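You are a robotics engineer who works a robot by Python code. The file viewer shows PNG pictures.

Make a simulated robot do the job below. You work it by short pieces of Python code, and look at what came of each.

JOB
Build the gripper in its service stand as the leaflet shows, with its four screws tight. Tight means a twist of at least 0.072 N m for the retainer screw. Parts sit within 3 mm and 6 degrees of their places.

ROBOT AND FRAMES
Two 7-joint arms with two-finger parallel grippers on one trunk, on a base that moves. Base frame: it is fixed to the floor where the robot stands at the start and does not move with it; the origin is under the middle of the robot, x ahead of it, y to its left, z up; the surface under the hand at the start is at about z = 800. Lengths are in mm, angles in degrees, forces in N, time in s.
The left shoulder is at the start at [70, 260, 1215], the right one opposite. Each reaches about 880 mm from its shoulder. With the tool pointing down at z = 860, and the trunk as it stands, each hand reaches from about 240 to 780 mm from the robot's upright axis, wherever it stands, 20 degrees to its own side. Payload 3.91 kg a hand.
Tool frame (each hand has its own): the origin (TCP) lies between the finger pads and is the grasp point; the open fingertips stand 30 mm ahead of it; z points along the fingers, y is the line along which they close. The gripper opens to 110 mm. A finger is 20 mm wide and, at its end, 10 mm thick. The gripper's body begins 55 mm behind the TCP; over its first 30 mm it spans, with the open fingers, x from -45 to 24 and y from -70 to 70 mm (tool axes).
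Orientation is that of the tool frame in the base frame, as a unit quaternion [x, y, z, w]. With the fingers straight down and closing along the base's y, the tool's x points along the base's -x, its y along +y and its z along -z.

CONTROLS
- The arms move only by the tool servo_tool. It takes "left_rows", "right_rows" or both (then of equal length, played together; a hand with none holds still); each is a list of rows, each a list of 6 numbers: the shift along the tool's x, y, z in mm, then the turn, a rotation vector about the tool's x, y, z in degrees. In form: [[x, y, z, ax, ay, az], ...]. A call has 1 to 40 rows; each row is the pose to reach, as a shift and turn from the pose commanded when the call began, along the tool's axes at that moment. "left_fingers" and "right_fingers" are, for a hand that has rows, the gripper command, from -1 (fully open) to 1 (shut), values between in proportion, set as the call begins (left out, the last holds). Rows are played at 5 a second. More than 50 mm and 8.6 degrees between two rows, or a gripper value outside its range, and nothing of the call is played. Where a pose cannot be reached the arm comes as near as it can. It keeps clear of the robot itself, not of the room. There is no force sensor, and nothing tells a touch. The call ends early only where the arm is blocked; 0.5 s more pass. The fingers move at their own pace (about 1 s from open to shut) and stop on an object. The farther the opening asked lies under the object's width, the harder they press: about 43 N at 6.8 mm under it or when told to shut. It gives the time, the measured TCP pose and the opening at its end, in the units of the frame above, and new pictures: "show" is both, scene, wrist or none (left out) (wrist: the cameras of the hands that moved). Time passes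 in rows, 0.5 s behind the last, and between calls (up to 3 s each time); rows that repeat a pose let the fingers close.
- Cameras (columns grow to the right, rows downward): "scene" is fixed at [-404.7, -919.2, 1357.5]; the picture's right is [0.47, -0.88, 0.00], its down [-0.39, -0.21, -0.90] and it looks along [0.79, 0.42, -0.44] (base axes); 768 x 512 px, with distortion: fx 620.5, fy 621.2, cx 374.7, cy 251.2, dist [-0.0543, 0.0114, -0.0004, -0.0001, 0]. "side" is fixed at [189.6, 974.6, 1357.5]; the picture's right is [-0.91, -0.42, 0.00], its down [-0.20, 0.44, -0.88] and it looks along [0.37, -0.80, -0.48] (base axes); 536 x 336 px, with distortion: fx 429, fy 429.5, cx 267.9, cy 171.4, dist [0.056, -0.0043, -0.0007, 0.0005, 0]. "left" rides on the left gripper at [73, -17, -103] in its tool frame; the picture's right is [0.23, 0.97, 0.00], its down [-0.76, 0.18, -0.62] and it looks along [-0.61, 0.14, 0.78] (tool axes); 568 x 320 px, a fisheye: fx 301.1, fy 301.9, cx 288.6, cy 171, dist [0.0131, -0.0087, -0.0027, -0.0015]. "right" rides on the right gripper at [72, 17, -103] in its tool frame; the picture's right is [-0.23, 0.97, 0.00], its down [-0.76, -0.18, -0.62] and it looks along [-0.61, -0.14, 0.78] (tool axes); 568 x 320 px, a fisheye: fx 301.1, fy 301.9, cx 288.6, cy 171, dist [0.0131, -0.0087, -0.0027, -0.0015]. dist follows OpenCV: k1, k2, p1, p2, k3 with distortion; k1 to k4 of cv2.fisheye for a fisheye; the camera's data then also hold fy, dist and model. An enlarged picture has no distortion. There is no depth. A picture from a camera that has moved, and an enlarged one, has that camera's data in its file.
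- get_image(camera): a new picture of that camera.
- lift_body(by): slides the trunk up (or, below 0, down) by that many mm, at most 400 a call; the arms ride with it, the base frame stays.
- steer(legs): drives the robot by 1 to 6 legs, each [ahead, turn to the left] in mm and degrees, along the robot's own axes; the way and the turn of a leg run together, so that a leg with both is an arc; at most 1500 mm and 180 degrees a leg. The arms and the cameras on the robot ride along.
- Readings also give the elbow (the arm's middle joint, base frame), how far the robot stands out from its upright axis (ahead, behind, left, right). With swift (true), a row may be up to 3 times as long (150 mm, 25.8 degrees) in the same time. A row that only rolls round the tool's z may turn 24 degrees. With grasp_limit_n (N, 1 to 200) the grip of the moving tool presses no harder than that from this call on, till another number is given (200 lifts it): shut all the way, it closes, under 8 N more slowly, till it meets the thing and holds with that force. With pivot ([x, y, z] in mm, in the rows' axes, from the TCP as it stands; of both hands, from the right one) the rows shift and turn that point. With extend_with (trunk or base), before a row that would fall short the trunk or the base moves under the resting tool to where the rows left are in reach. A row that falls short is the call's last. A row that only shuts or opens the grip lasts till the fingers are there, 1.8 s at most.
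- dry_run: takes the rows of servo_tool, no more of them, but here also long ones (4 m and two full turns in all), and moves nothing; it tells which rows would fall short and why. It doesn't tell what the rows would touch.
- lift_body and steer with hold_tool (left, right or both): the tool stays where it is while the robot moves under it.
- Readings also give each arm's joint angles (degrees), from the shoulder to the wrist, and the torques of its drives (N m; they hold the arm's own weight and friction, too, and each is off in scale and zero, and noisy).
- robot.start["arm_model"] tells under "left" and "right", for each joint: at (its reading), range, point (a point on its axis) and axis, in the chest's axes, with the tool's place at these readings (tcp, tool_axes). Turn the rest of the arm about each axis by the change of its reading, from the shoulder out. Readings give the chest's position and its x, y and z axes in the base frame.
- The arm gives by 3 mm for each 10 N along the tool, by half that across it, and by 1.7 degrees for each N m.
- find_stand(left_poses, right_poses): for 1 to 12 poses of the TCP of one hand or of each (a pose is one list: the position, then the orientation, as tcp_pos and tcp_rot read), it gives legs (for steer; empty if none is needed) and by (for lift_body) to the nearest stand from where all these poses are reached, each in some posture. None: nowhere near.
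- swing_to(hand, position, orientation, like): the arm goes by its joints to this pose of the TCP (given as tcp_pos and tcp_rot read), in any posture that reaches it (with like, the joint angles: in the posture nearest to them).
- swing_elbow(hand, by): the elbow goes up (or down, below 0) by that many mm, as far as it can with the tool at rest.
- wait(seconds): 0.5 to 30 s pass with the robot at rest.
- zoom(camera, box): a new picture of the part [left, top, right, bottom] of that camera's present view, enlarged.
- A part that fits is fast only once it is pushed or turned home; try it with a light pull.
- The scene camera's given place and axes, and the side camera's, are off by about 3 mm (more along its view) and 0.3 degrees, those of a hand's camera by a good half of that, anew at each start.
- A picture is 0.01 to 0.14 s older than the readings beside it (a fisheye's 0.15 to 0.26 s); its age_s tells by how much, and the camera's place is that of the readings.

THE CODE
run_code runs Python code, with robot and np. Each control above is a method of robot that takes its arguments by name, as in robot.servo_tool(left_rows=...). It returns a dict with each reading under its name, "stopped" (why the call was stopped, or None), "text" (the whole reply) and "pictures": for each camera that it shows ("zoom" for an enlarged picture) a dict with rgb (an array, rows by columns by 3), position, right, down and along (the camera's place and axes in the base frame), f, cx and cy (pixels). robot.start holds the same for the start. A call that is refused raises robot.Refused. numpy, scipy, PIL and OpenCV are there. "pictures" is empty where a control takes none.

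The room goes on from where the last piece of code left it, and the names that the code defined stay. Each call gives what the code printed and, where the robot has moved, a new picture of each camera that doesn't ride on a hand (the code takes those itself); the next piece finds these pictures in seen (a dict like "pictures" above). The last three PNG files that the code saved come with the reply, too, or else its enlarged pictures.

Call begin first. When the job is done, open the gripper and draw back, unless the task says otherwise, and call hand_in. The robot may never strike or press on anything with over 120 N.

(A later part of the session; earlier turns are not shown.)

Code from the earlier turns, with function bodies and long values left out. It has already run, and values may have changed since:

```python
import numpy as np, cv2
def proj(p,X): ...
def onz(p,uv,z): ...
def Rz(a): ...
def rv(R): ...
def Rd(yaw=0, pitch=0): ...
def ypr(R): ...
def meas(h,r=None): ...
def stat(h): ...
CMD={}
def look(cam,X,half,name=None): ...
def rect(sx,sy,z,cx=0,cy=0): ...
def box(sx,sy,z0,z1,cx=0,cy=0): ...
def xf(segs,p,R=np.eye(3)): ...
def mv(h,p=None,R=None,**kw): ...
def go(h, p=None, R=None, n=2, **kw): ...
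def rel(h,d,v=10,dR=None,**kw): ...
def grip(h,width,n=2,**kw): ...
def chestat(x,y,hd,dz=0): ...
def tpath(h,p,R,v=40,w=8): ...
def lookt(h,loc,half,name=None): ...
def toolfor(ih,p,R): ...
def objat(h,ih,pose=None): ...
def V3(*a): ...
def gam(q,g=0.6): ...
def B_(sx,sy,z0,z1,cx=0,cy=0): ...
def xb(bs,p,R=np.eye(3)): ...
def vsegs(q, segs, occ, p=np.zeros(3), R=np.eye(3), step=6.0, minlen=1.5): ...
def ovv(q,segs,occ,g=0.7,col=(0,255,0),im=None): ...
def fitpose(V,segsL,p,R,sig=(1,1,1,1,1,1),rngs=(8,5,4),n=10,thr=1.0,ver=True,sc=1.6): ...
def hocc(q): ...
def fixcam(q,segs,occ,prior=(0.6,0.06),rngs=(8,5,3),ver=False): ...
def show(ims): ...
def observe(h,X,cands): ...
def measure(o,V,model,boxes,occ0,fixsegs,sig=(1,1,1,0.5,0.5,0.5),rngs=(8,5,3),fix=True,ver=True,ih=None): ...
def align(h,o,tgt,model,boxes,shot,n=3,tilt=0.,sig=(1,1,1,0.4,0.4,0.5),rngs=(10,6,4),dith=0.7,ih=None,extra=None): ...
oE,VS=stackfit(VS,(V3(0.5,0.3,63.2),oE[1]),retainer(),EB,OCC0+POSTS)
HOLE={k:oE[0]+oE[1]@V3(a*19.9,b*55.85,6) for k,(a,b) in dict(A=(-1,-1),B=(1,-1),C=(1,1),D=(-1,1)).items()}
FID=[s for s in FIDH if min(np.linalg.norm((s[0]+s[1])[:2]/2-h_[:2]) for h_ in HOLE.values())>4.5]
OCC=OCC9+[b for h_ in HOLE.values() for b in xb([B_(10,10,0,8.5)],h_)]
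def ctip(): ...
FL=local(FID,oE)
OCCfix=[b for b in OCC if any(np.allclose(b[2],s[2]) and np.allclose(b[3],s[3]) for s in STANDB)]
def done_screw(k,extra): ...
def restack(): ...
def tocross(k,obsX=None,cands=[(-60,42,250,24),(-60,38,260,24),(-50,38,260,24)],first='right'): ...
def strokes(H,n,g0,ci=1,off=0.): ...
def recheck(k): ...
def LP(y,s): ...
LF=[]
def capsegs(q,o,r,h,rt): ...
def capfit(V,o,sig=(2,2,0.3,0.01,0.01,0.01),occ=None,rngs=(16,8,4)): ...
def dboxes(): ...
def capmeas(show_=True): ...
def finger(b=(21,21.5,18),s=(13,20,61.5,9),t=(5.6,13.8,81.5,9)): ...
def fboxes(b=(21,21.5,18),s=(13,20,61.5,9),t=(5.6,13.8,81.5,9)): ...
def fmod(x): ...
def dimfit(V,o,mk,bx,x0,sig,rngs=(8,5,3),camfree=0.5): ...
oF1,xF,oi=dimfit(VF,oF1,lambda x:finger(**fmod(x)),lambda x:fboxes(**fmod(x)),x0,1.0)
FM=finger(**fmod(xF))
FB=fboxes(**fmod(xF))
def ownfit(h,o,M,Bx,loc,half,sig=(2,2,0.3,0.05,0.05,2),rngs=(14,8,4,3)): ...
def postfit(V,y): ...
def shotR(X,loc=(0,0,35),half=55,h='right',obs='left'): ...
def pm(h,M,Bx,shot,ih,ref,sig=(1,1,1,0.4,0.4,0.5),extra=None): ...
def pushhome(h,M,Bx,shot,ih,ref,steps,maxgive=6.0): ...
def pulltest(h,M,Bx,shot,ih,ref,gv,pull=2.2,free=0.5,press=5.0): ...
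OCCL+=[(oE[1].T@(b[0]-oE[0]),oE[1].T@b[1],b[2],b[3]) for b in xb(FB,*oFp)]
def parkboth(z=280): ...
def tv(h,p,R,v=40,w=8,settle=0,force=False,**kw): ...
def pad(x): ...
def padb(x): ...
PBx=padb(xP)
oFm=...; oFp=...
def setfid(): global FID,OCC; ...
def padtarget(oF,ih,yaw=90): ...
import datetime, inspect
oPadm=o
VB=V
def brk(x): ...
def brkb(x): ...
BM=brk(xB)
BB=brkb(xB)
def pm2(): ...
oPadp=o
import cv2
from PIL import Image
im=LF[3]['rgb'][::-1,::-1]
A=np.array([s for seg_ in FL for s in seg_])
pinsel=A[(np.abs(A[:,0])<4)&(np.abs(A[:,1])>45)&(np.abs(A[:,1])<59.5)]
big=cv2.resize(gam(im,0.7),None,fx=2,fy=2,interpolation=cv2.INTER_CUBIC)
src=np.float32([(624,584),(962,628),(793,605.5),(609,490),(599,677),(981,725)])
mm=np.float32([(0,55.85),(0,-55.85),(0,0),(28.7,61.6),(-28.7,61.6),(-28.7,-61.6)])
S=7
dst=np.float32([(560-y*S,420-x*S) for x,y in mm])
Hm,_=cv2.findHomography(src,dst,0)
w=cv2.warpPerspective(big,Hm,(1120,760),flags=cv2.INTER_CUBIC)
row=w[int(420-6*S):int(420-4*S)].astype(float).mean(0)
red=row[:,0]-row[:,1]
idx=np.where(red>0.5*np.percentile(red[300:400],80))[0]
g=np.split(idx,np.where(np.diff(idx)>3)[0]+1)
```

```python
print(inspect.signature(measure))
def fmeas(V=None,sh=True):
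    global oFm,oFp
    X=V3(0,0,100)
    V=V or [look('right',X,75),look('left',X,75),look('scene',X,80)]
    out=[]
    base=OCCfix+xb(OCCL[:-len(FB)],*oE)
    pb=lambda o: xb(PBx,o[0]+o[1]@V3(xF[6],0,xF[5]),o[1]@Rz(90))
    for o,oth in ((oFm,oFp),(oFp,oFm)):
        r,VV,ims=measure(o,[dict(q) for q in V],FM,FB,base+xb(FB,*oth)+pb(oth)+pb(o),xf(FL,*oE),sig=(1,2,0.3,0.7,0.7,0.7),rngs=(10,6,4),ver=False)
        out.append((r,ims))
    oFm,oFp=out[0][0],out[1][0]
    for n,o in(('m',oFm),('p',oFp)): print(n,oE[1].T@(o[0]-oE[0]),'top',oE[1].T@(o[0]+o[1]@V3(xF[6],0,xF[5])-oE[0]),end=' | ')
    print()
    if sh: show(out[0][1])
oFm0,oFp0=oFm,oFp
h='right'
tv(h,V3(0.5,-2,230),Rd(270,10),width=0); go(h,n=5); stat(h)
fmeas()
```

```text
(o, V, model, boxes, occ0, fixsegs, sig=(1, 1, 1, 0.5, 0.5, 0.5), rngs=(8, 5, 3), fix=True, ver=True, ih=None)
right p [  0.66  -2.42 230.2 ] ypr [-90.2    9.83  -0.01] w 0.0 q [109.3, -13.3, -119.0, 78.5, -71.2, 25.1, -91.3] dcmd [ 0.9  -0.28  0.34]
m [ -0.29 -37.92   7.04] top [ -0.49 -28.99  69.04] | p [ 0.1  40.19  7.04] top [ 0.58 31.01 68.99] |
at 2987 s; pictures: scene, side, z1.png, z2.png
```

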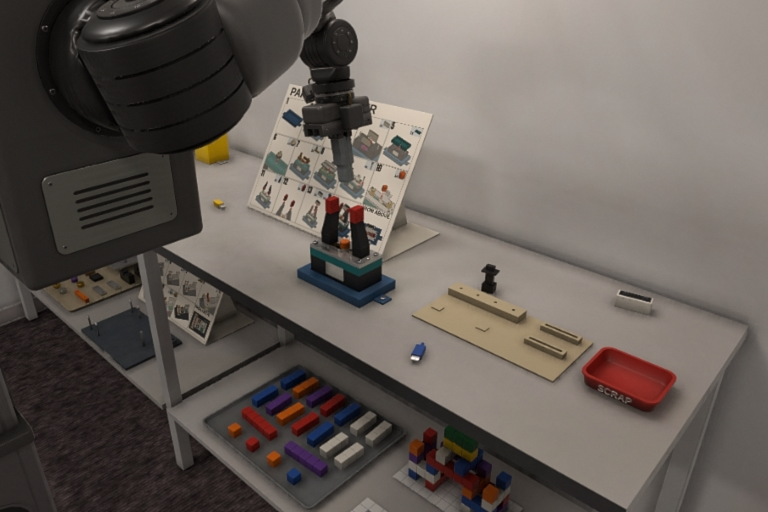

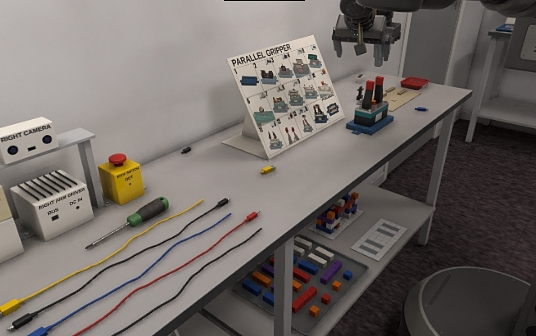

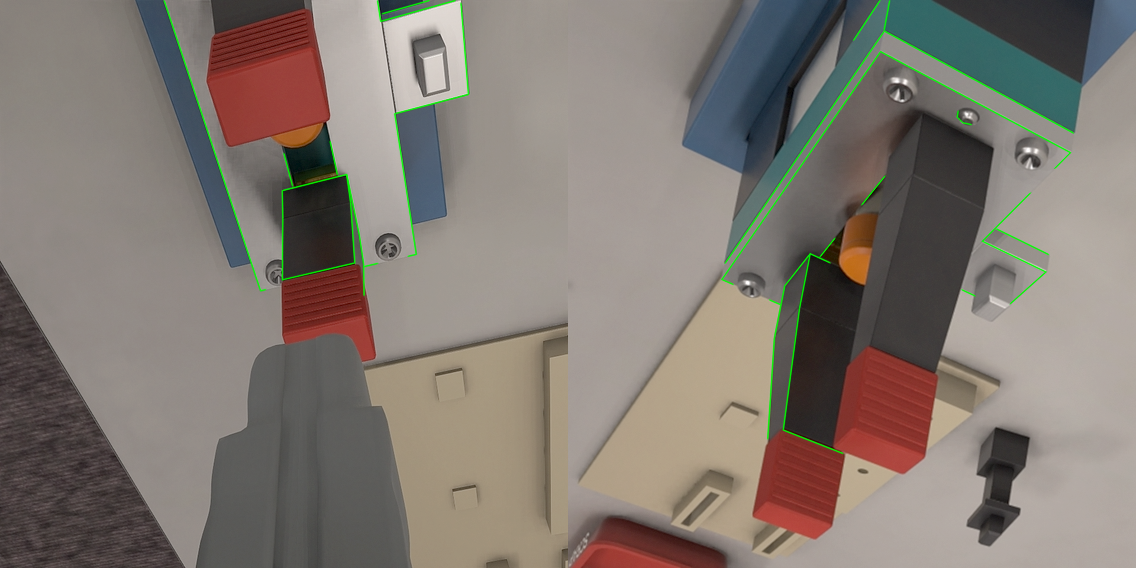

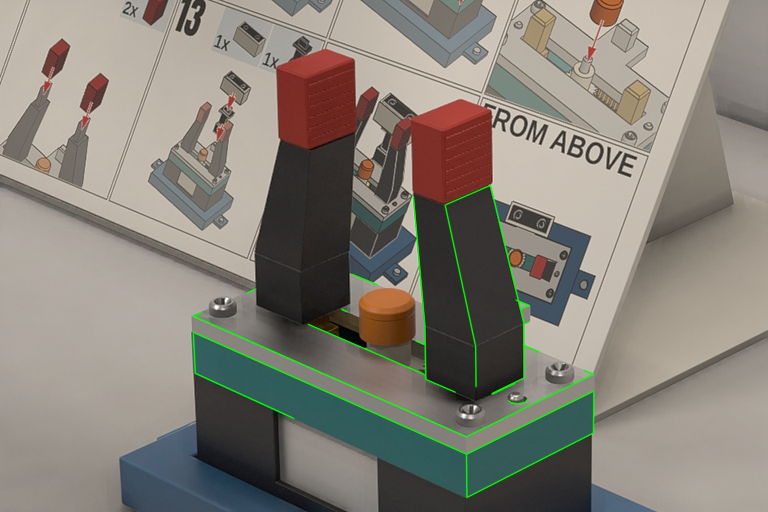

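```python
R=Rd(270,14)
tv(h,V3(0.5,-1,200),R,v=20,settle=2); stat(h)
mv(h,V3(0.5,-1,160),R,v=12); stat(h)
mv(h,V3(0.5,-1.5,127),R,v=10); stat(h)
mv(h,V3(0.5,-7,127),R,v=4); stat(h)
fmeas()
```

```text
right p [  0.35  -0.85 199.9 ] ypr [-89.85  14.26   0.03] w 0.0 q [106.3, -18.1, -123.3, 73.3, -72.3, 25.3, -92.9] dcmd [-0.15  0.15 -0.1 ]
right p [  1.7   -0.08 160.2 ] ypr [-90.02  14.25   0.05] w 0.0 q [101.7, -19.1, -126.0, 70.9, -70.3, 22.7, -92.9] dcmd [0.78 0.6  0.13]
right p [  1.33  -1.83 127.4 ] ypr [-90.02  14.25   0.05] w 0.0 q [97.8, -19.8, -128.3, 68.7, -68.6, 20.6, -93.1] dcmd [ 0.54 -0.22  0.26]
right p [ -1.01  -8.24 126.3 ] ypr [-89.8   13.87  -0.27] w 0.0 q [97.9, -18.6, -127.9, 70.3, -68.2, 20.0, -92.8] dcmd [-0.98 -0.81 -0.46]
m [ -0.37 -38.07   7.06] top [ -0.56 -28.48  68.96] | p [ 0.05 39.9   7.11] top [ 0.79 30.93 69.09] |
at 2993 s; pictures: scene, side, z1.png, z2.png
```

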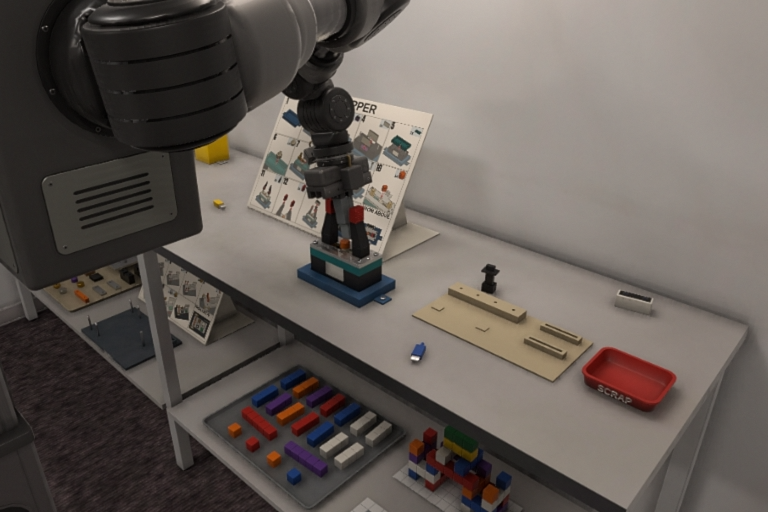

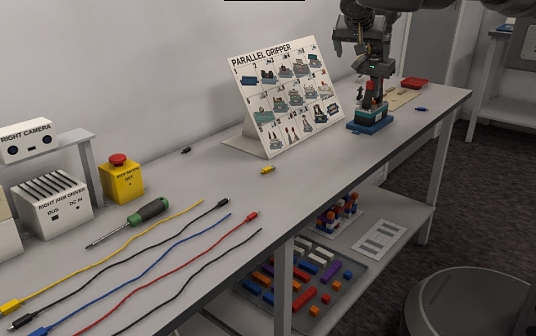

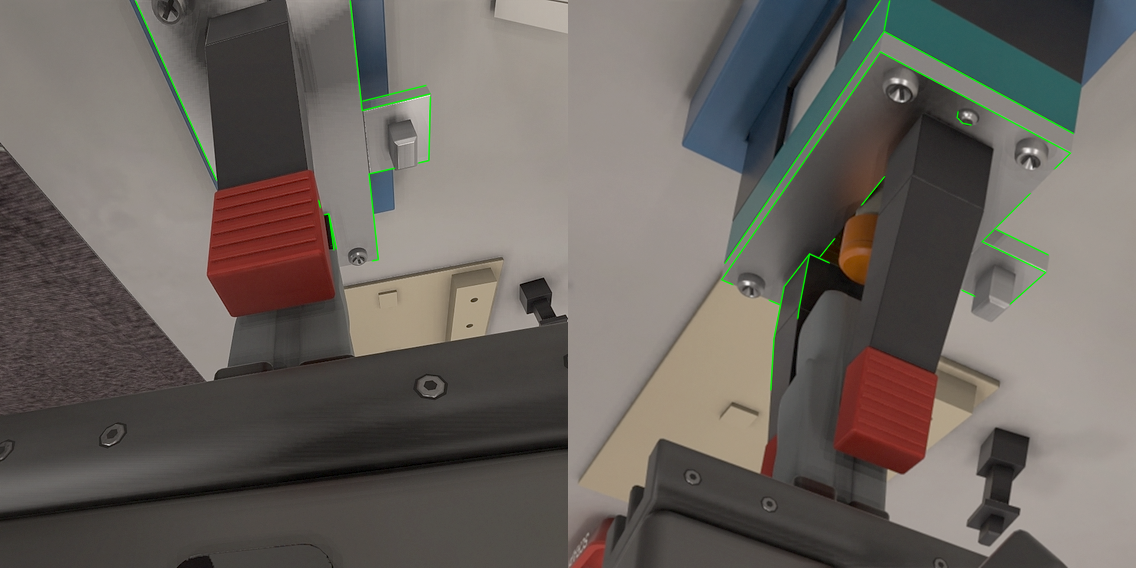

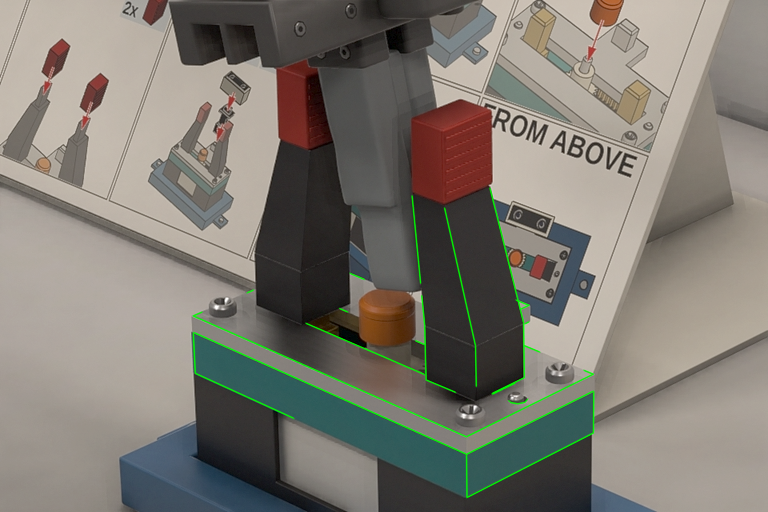

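```python
Xc=V3(0,0,100)
q0=look('scene',Xc,80)
def g32(q): return cv2.GaussianBlur(cv2.cvtColor(gam(q['rgb'],0.5),cv2.COLOR_RGB2GRAY).astype(np.float32),(0,0),1.0)
PT={'m_base':((460,325,540,372),V3(0,-45,80)),'m_pad':((440,105,500,195),V3(0,-35,145)),'p_fin':((248,170,290,290),V3(-10,45,100)),'plate':((440,420,500,500),V3(-28,-62,62))}
def track(q):
    a,b=g32(q0),g32(q); out={}
    for k,((x0,y0,x1,y1),P) in PT.items():
        dv=np.array(proj(q0,P+V3(0,1,0))).ravel()-np.array(proj(q0,P)).ravel()
        def cost(s):
            M=np.float32([[1,0,x0+dv[0]*s],[0,1,y0+dv[1]*s]]); pb=cv2.warpAffine(b,M,(x1-x0,y1-y0),flags=cv2.INTER_CUBIC|cv2.WARP_INVERSE_MAP); pa=a[y0:y1,x0:x1]
            return 1-np.corrcoef(pa.ravel(),pb.ravel())[0,1]
        ss=np.arange(-4,4.01,0.05); out[k]=round(float(ss[np.argmin([cost(s) for s in ss])]),2)
    return out
for k in range(12):
    rel(h,(0,-0.6,0),v=1.5); q=look('scene',Xc,80); t=track(q); print(CMD[h][0][1].round(1),meas(h)[0][1].round(1),t)
    if t['m_base']-t['plate']<=-1.1 or t['p_fin']-t['plate']>0.9 or meas(h)[0][1]-CMD[h][0][1]>2.5 or t['m_pad']-t['plate']<-2.2: break
show([gam(q['rgb'],0.6)])
```

```text
-8.0 -8.0 {'m_base': -0.0, 'm_pad': -0.0, 'p_fin': -0.0, 'plate': -0.0}
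-8.6 -8.4 {'m_base': -0.0, 'm_pad': -0.0, 'p_fin': -0.0, 'plate': -0.0}
-9.2 -9.7 {'m_base': -0.0, 'm_pad': -0.0, 'p_fin': -0.0, 'plate': -0.0}
-9.8 -9.6 {'m_base': -0.0, 'm_pad': -0.0, 'p_fin': -0.0, 'plate': -0.0}
-10.4 -11.8 {'m_base': -1.0, 'm_pad': -0.85, 'p_fin': -0.0, 'plate': -0.0}
-11.0 -11.9 {'m_base': -1.1, 'm_pad': -0.9, 'p_fin': -0.0, 'plate': -0.0}
at 3000 s; pictures: scene, side, z1.png
```

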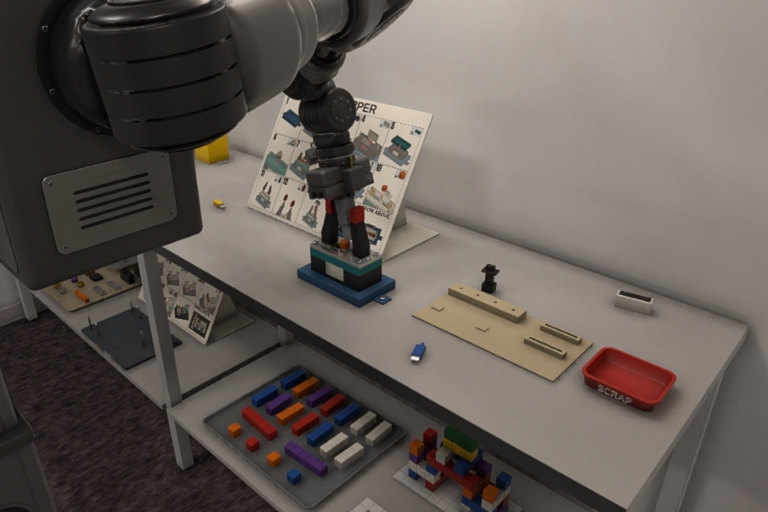

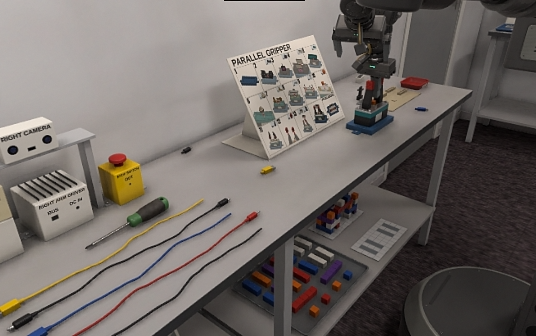

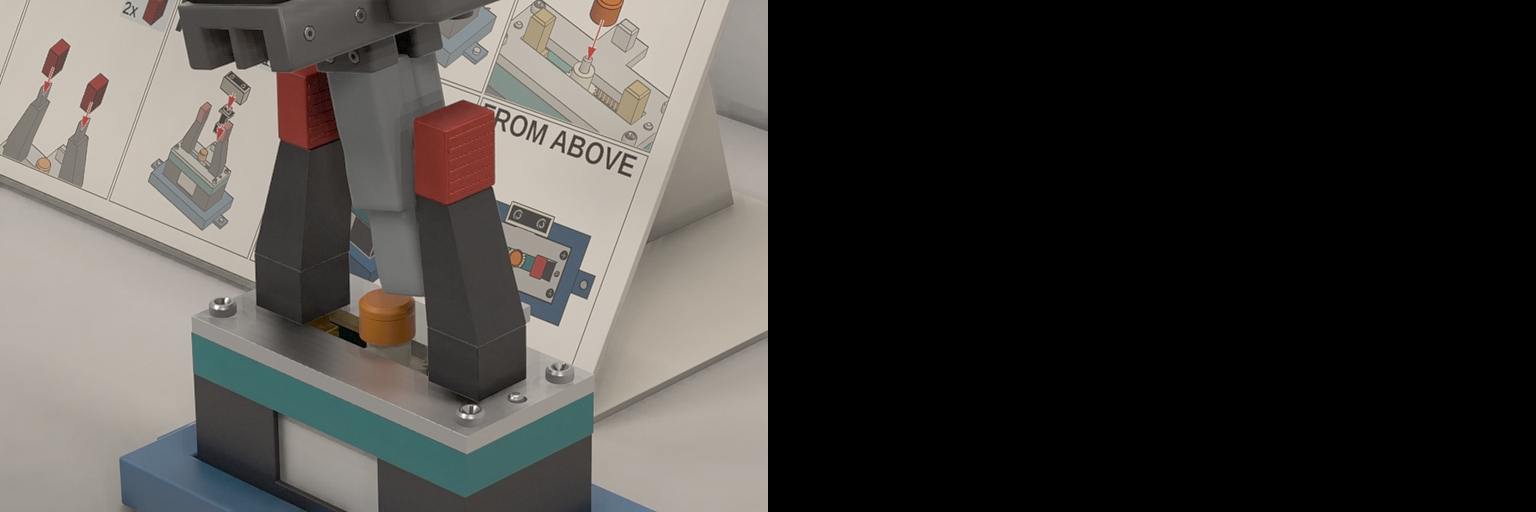

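```python
for k in range(5):
    rel(h,(0,-0.35,0),v=1.5); q=look('scene',Xc,80); t=track(q); print(CMD[h][0][1].round(1),meas(h)[0][1].round(1),t)
    if t['m_base']-t['plate']<=-1.5 or t['p_fin']-t['plate']>0.5 or meas(h)[0][1]-CMD[h][0][1]>1.5: break
mv(h,V3(0.5,-1.5,128),R,v=6)
mv(h,V3(0.5,-1,200),R,v=20); mv(h,V3(0.5,-2,235),R,v=30)
print(track(look('scene',Xc,80)))
fmeas(); fmeas(sh=False)
```

```text
-11.4 -11.9 {'m_base': -1.15, 'm_pad': -0.85, 'p_fin': -0.0, 'plate': -0.0}
-11.7 -11.9 {'m_base': -2.5, 'm_pad': -2.5, 'p_fin': -0.0, 'plate': -0.0}
{'m_base': -2.5, 'm_pad': -2.55, 'p_fin': -0.0, 'plate': -0.0}
m [ -0.17 -40.27   7.15] top [ -0.44 -31.32  69.14] | p [ 0.09 40.09  7.06] top [ 0.55 31.2  69.06] | 
m [ -0.17 -40.23   7.12] top [ -0.44 -31.35  69.13] | p [ 0.11 40.1   7.04] top [ 0.54 31.21 69.04] |
at 3006 s; pictures: scene, side, z1.png, z2.png
```

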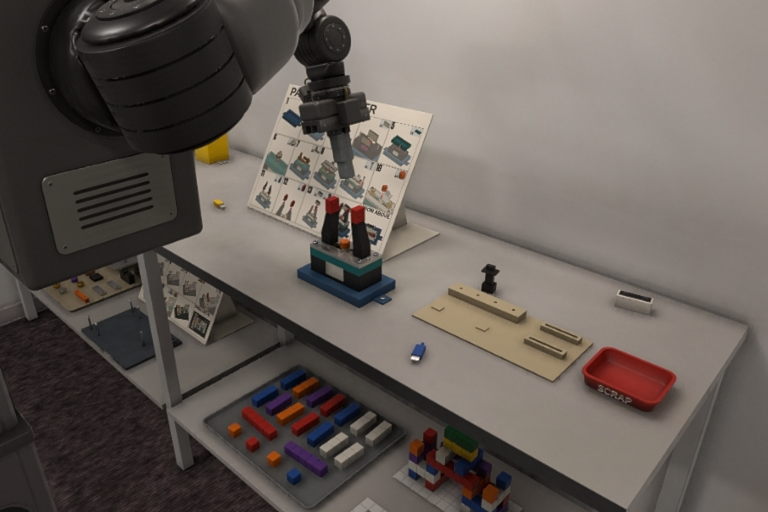

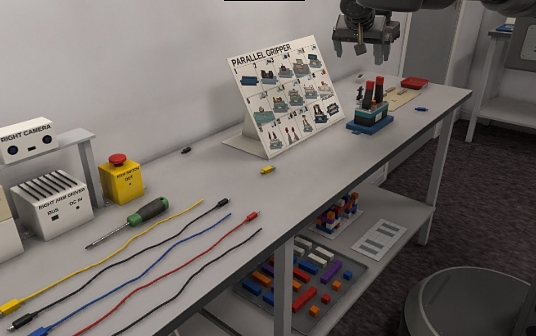

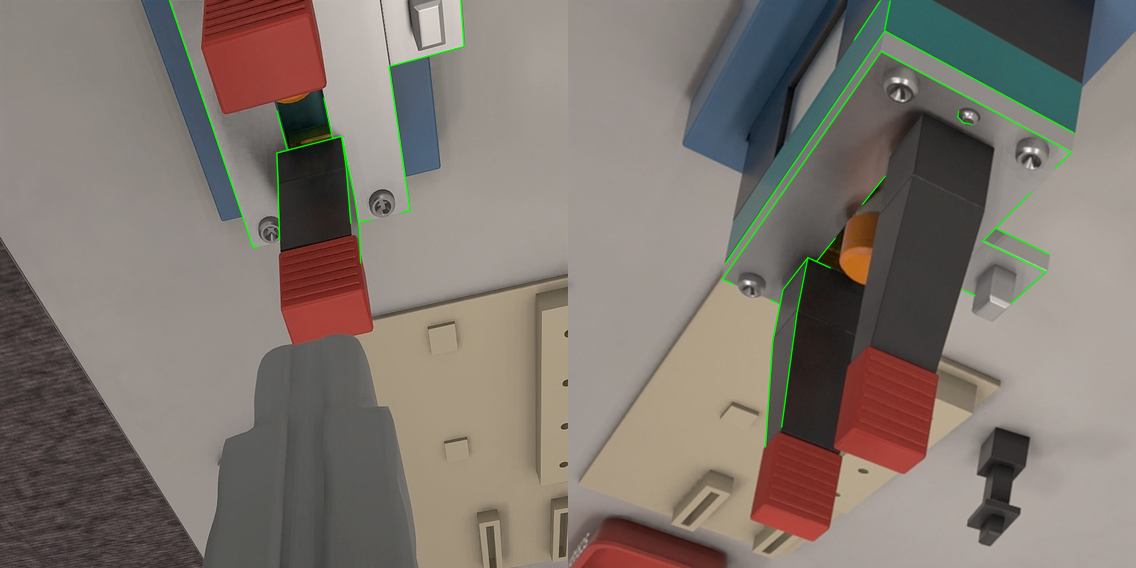

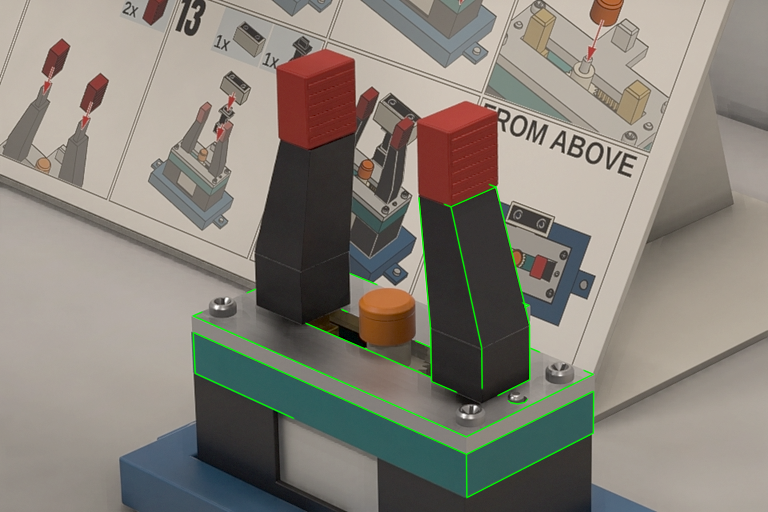

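```python
def padon(o): return (o[0]+o[1]@V3(xF[6],0,xF[5]),o[1]@Rz(90))
oPadm,oPadp=padon(oFm),padon(oFp)
EXTRA=xb(PBx,*oPadm)+xb(PBx,*oPadp); setfid()
tv(h,V3(0,-40,260),Rd(180,5),width=44)
tv(h,V3(40,-140,230),Rd(100,5))
for pitch in (0,4,8):
    print(pitch,tpath(h,V3(154.8,-205.5,42),Rd(100.3,pitch),40,8)[:4])
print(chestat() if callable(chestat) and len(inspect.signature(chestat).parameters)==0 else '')
```

```text
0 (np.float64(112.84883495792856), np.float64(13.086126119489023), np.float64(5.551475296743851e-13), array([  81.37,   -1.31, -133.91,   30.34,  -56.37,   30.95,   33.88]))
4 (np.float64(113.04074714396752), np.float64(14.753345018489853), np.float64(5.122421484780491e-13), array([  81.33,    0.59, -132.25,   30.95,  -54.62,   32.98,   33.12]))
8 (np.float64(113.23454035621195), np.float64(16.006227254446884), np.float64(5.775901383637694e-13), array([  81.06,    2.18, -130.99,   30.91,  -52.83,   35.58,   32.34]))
at 3012 s; pictures: scene, side
```

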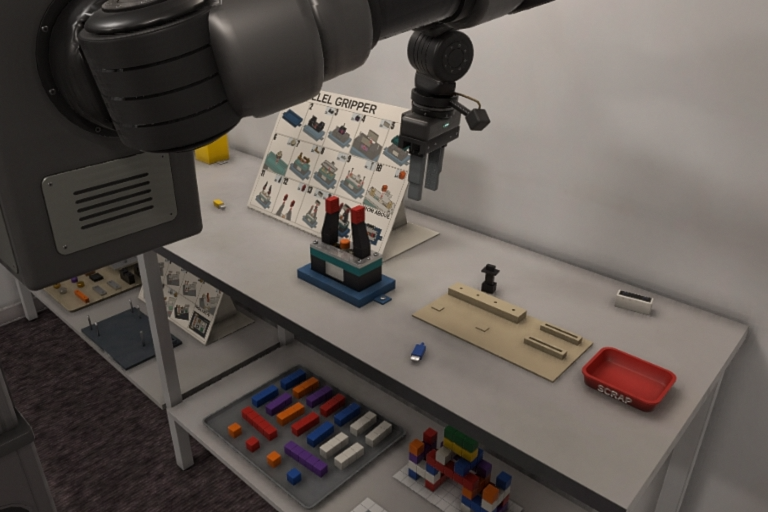

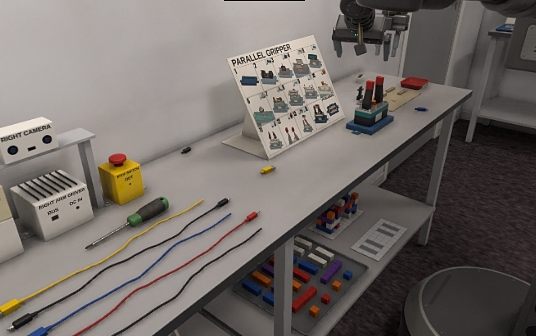

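```python
print('mat edge',onz(VB[1],(517,20),0),onz(VB[1],(532,320),0),onz(VB[0],(300,25),0),onz(VB[0],(560,85),0))
Rg=Rd(100.3,0); locB=V3(0,0.2,40)
oB=(V3(154.8,-205.5,0),Rz(10.3))
pg=oB[0]-Rg@locB
tv(h,pg+V3(0,0,90),Rg,width=34)
tv(h,pg+V3(0,0,52),Rg,v=25,settle=2); stat(h)
o,ih,im=ownfit(h,oB,BM,BB,(0,0,68),48)
print(o[0],rv(o[1])); show([im,gam(look('scene',V3(150,-205,40),70)['rgb'],0.7)])
```

```text
mat edge [ 124.49 -249.69    0.  ] [ 124.26 -171.13    0.  ] [ 129.3  -224.67   -0.  ] [ 129.24 -170.32    0.  ]
right p [ 155.84 -205.08   92.3 ] ypr [100.36  -0.25   0.07] w 33.7 q [87.6, 2.4, -127.6, 39.5, -62.2, 26.2, 33.8] dcmd [0.85 0.38 0.3 ]
fit d [ 0.02  0.07 -0.17  0.02 -0.03 -0.03] n 230 med 0.59 inl 0.70
in hand [ 0.55  1.33 92.55] rot [  0.45  -0.01 -89.66]
[ 153.86 -206.64   -0.44] [ 0.03 -0.06  9.93]
at 3016 s; pictures: scene, side, z1.png
```

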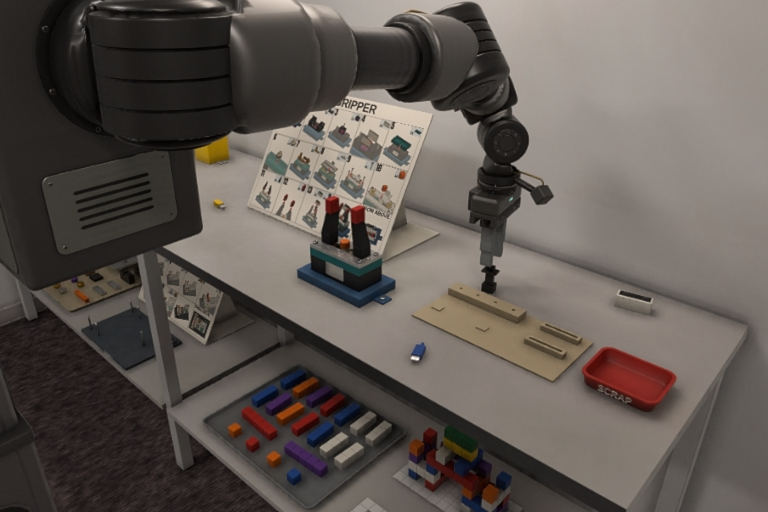

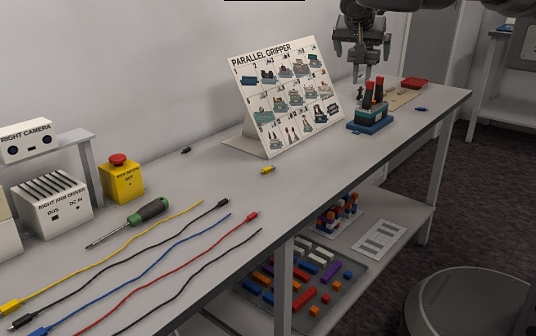

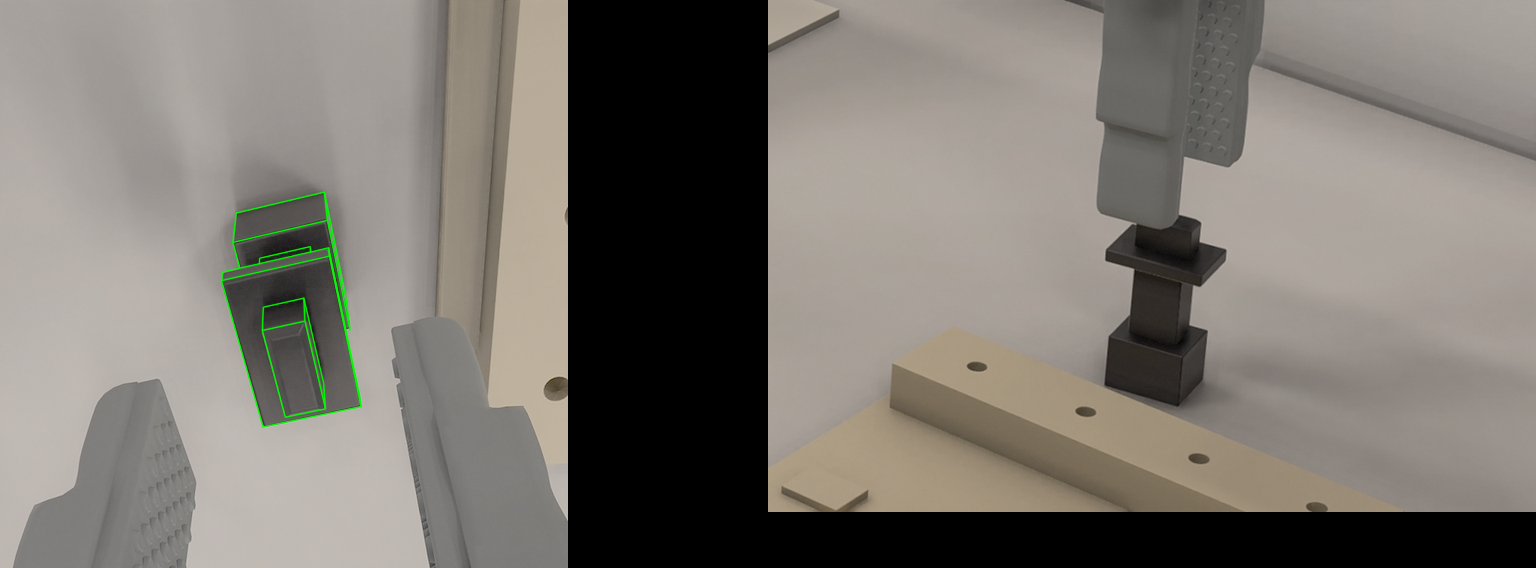

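```python
Rg=Rd(100.0,0); oB=o
pg=V3(o[0][0],o[0][1],0)-Rg@locB
tv(h,pg+V3(0,0,30),Rg,v=12)
tv(h,pg,Rg,v=12,settle=2); stat(h)
o,ih,im=ownfit(h,o,BM,BB,(0,0,16),42)
d=meas(h)[1]@(ih[0]-locB); d[2]=0; print('shift',d)
if np.linalg.norm(d)>0.4: rel(h,d,v=3)
grip(h,0,8,grasp_limit_n=45); stat(h)
o,ih,im1=ownfit(h,o,BM,BB,(0,0,16),42)
rel(h,(0,0,12),v=10); rel(h,(0,0,70),v=30); go(h,n=2); stat(h)
o,ihB,im2=ownfit(h,objat(h,ih),BM,BB,(0,0,16),42,sig=(0.5,0.5,0.5,1,1,1))
print(ihB); show([im,im1,im2])
```

```text
right p [ 155.18 -208.05   40.6 ] ypr [99.71  0.09 -0.24] w 33.7 q [82.3, -0.1, -132.9, 33.0, -56.4, 29.5, 34.9] dcmd [ 1.12 -1.44  0.6 ]
fit d [-0.01 -0.03  0.05  0.    0.02  0.01] n 251 med 0.41 inl 0.77
in hand [-1.1   0.87 40.54] rot [ 0.02  0.15 89.9 ]
shift [-0.84  0.98  0.  ]
right p [ 152.96 -205.12   40.3 ] ypr [99.71  0.09 -0.24] w 17.3 q [82.6, 0.2, -132.1, 34.0, -56.6, 28.6, 35.1] dcmd [-0.26  0.51  0.3 ]
fit d [ 0.06  0.02 -0.04 -0.01 -0.06 -0.06] n 164 med 0.70 inl 0.72
in hand [ 0.12  0.24 41.04] rot [ -0.1    0.07 -89.91]
right p [ 153.9  -206.73  121.7 ] ypr [100.2   -0.07  -0.25] w 17.3 q [92.2, 5.3, -125.5, 46.9, -63.9, 25.0, 36.1] dcmd [ 0.68 -1.1  -0.3 ]
fit d [ 0.04  0.11 -0.07  0.08 -0.04 -0.22] n 169 med 0.77 inl 0.67
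in hand [ 0.03  0.11 41.23] rot [ -0.12   0.27 -89.21]
(array([ 0.03,  0.11, 41.23]), array([[ 0.01, -1.  , -0.  ],
       [-1.  , -0.01,  0.  ],
       [-0.  ,  0.  , -1.  ]]))
at 3029 s; pictures: scene, side, z1.png, z2.png
```

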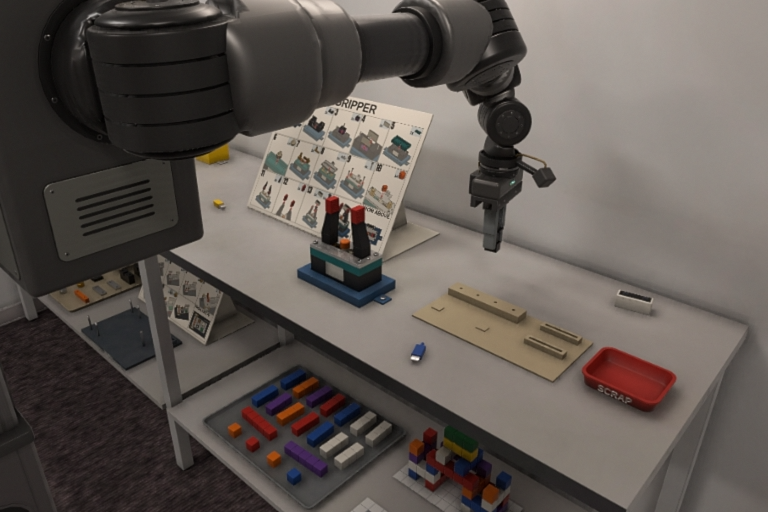

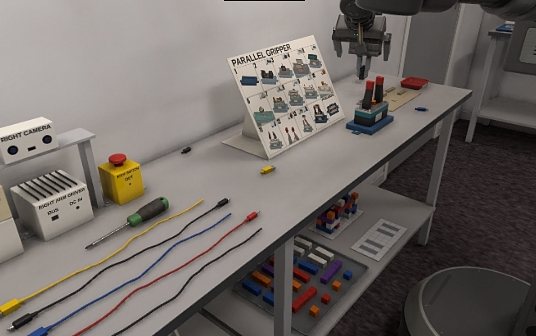

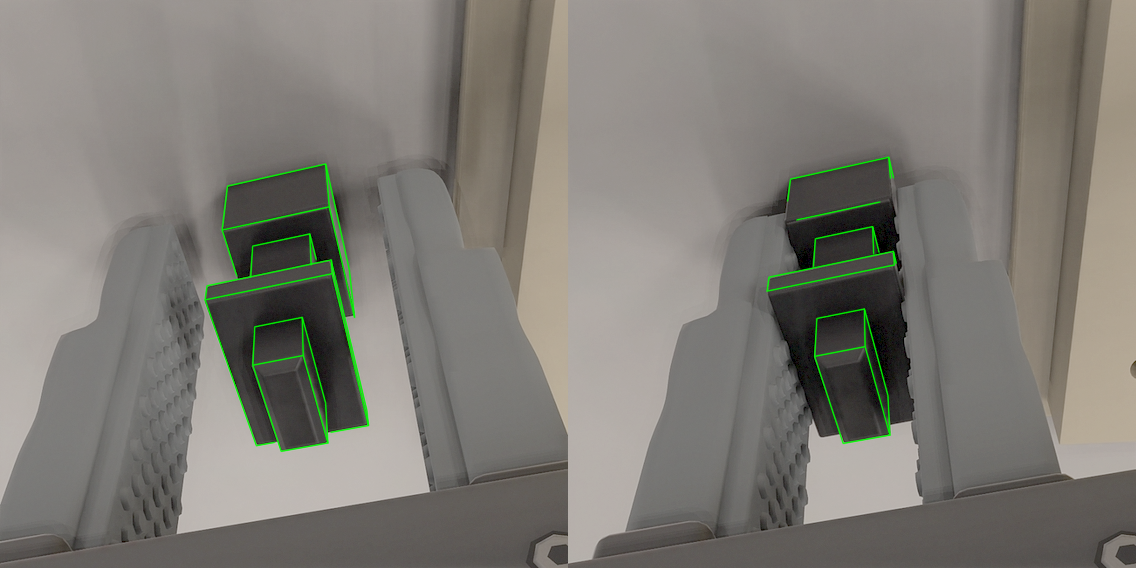

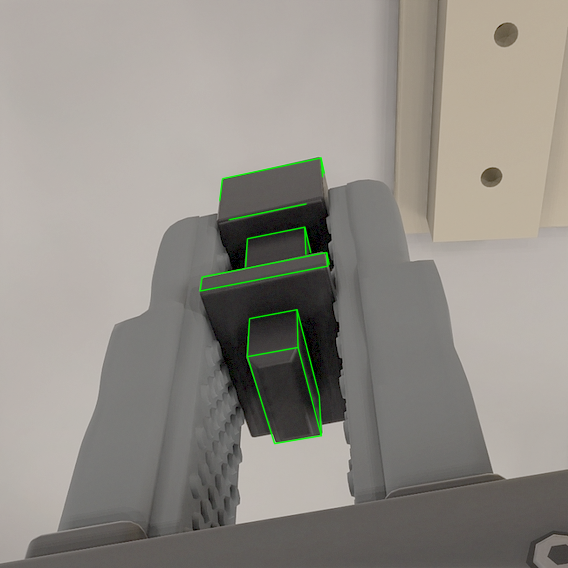

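```python
ihB=(V3(0.08,0.2,41.1),ih[1])
tv(h,V3(60,-160,260),Rd(98,10))
tv(h,V3(-15,-20,335),Rd(95,30))
tv(h,V3(-20,10,335),Rd(103,82),settle=2); stat(h)
o=objat(h,ihB)
observe('left',o[0],[(-72,78,270,15),(-72,70,270,10)]); stat('left')
q=look('left',o[0],22)
oo=fitpose([q],vsegs(q,BM,hocc(q)+xb(BB,*o),*o),*o,n=8,sig=(2,2,2,0.5,0.5,0.5),rngs=(30,20,10,5))
show([gam(q['rgb'],0.4),ovv(q,xf(BM+rect(7,12,0),*oo),[],0.4)])
```

```text
right p [-19.01  10.16 335.7 ] ypr [103.4   81.92  -0.6 ] w 17.3 q [71.9, 30.6, -76.8, 99.3, -25.6, 31.6, 67.1] dcmd [0.99 0.16 0.7 ]
observer (-72, 78, 270, 15) [-75.78 196.17 364.72]
left p [-76.65 196.   365.7 ] ypr [-72.47  78.06   0.51] w 109.4 q [88.6, 77.4, -100.4, 132.6, -6.0, 14.5, 78.0] dcmd [-0.57 -0.11  0.64]
fit d [ 0.48 -2.29 -0.88 -1.81 -0.26 -0.72] n 153 med 1.10 inl 0.53
at 3038 s; pictures: scene, side, z1.png
```

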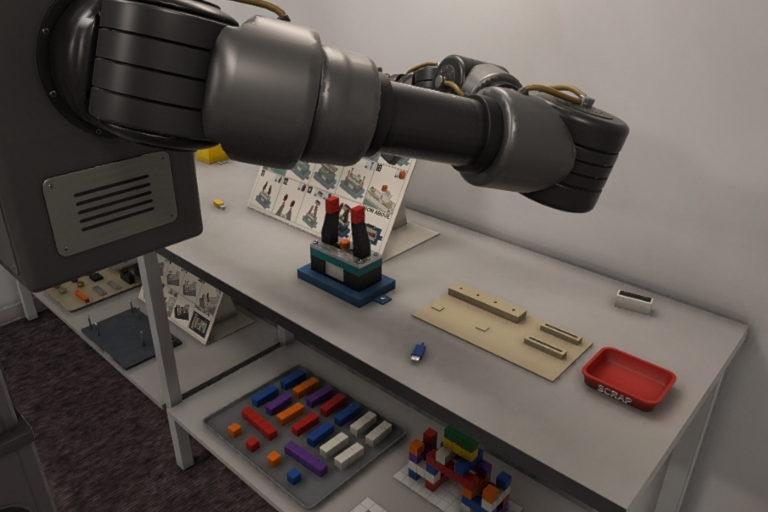

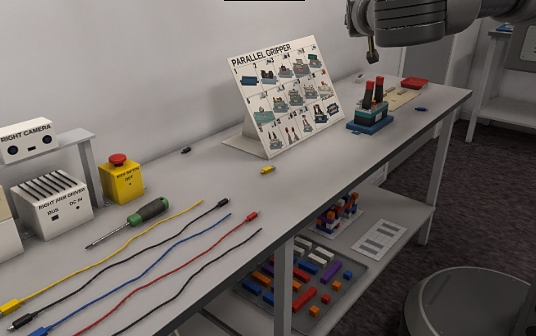

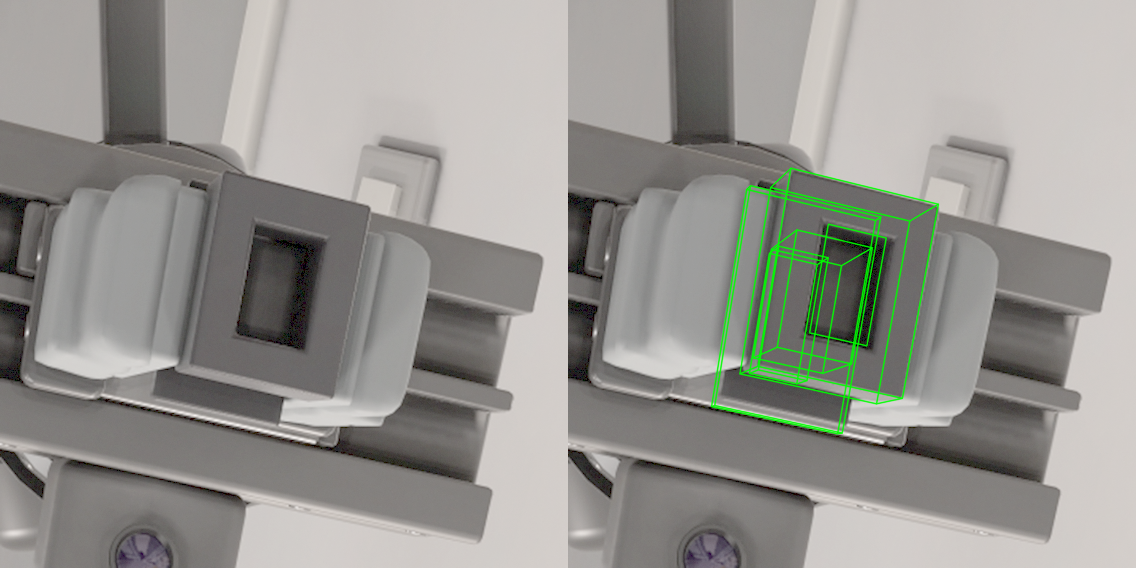

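```python
TB=oE[0]+oE[1]@V3(40.9,0,6.0)
observe('left',TB+V3(0,0,10),[(-85,42,370,20),(-72,42,370,20)]); stat('left')
tv(h,V3(20,-30,300),Rd(95,20))
RB=min([oE[1]@Rz(a) for a in (0,180)],key=lambda R:abs((ypr(toolfor(ihB,TB,R)[1])[0]-90+180)%360-180))
tp,tR=toolfor(ihB,TB,RB); print(tp,ypr(tR))
tv(h,tp+V3(3,0,110),tR)
tv(h,tp+V3(3,6,60),tR,v=20,settle=2); stat(h)
V=[look('right',TB+V3(-12,0,5),50),look('left',TB+V3(-12,0,5),50)]
V=[fixcam(q,FID,OCC+hocc(q)+xb(BB,*objat(h,ihB))) if False else q for q in V]
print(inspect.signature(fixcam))
TEN=box(7,12,0,11.5)
show([ovv(q,FID+xf(TEN,TB,oE[1]),OCC+hocc(q),0.6) for q in V])
```

```text
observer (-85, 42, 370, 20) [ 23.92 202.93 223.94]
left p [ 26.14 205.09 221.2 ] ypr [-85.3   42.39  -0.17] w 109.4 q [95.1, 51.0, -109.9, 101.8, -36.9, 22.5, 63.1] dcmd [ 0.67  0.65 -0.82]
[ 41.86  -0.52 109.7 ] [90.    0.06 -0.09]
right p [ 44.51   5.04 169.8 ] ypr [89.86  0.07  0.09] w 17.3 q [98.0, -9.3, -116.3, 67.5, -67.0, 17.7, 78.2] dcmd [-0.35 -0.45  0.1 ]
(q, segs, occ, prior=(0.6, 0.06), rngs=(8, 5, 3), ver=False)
at 3047 s; pictures: scene, side, z1.png
```

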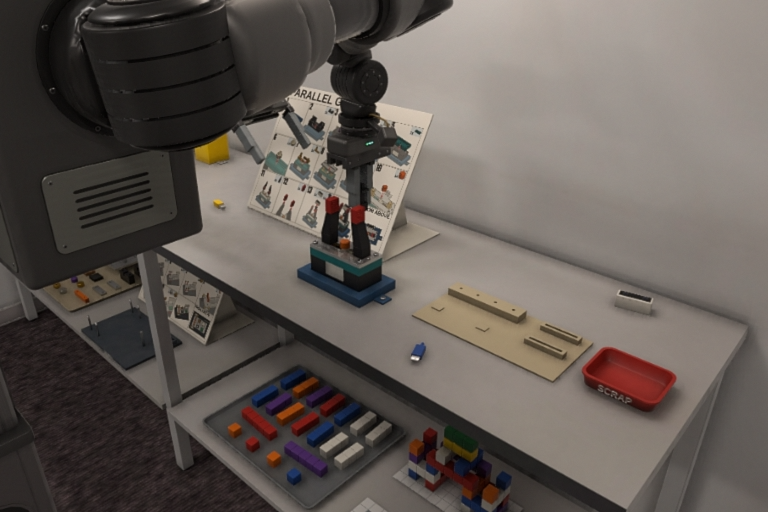

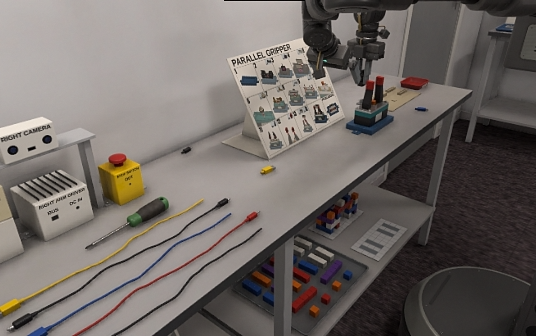

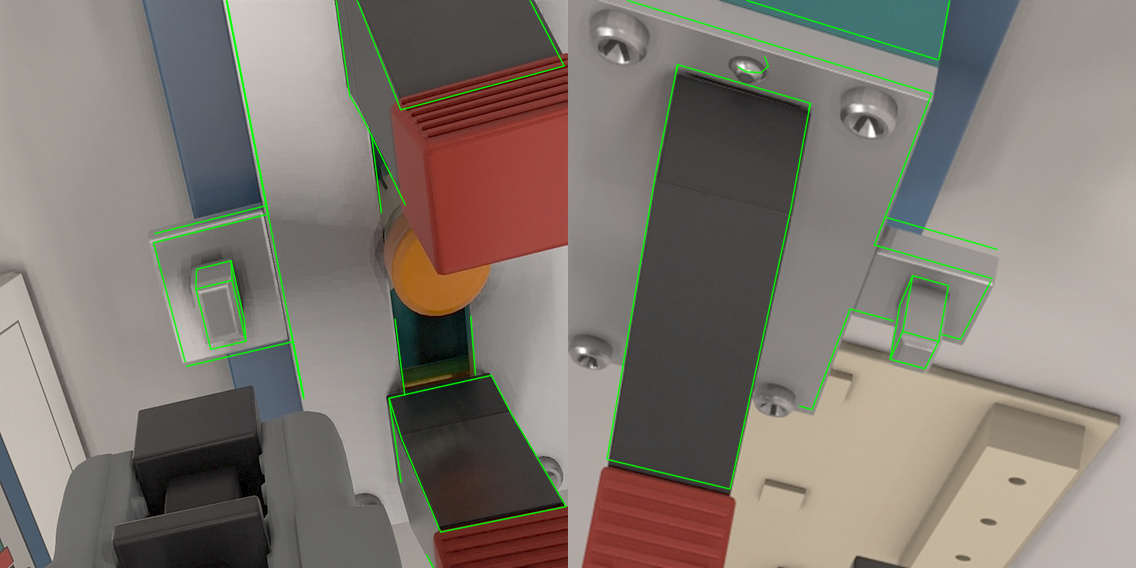

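```python
V2=[]
for q in V:
    r=fixcam(q,FID,OCC+hocc(q)+xb(BB,*objat(h,ihB)),rngs=(12,8,5,3),ver=True); V2.append(r if isinstance(r,dict) else q)
oT,xT,pv=dimfit(V2,(TB,oE[1]),lambda x:box(x[0],x[1],0,x[2]),lambda x:[B_(x[0],x[1],0,x[2])],np.array([7,12,11.]),np.array([0.3,0.3,1]),rngs=(6,4,3),camfree=0.1)
print(oE[1].T@(oT[0]-oE[0]))
show([ovv(q,FID+xf(box(xT[0],xT[1],0,xT[2]),*oT),OCC+hocc(q),0.6) for q in V2])
```

```text
fixcam right [ 0.17  1.07 -1.7   0.07  0.18  0.06] 0.37 60
fixcam left [ 0.46  0.26 -1.16  0.01  0.02 -0.14] 0.43 37
pose [41.46 -0.61 69.12] [-0.04 -0.07 -0.69] dims [ 7.85 11.89 10.51]
[40.64 -0.06  6.52]
at 3047 s; pictures: z1.png
```

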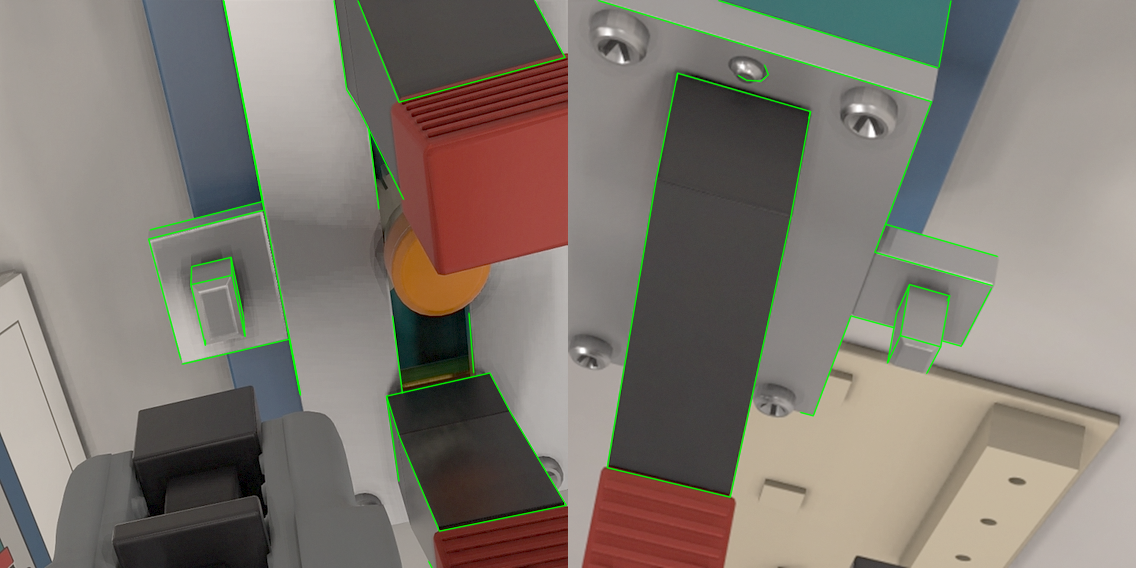

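```python
TB=oE[0]+oE[1]@V3(40.7,0,6.0)
tp,tR=toolfor(ihB,TB,RB)
tv(h,tp+V3(0,0,40),tR,v=15)
tv(h,tp+V3(0,0,16.5),tR,v=10,settle=2); stat(h)
shot=lambda: [lookt('right',(0,-8,32),50),look('left',TB+V3(-10,0,20),52),look('scene',TB+V3(-10,0,25),60)]
tgt=(TB+V3(0,0,15.5),RB); ref=(TB,RB)
r=align(h,tgt,tgt,BM,BB,shot,n=3,tilt=1.0,ih=ihB)
o,gv=pm(h,BM,BB,shot,ihB,ref)
```

```text
right p [ 42.16  -0.55 126.  ] ypr [89.7   0.05  0.25] w 17.3 q [93.4, -9.2, -118.0, 65.9, -64.8, 14.5, 77.2] dcmd [ 0.5  -0.04 -0.2 ]
pose [42.07 -0.07 84.62] [-0.47  0.07  0.16] fit moved [-0.16 -0.27  0.13]
pose [41.58 -0.4  84.38] [-0.12 -0.2   0.56] fit moved [-0.2  -0.18 -0.19]
pose [41.06 -0.69 85.88] [-0.01 -0.23 -0.34] fit moved [-0.23 -0.45  0.6 ]
ALIGN scatter [0.09 0.22 0.25] tilt left [-0. -0. -0.]
part-ref [-0.19  0.01 15.73] rot [-0.06 -0.14 -0.35] | give [-0.19  0.01  0.23] tq1 24.0
at 3054 s; pictures: scene, side, z1.png, z2.png
```

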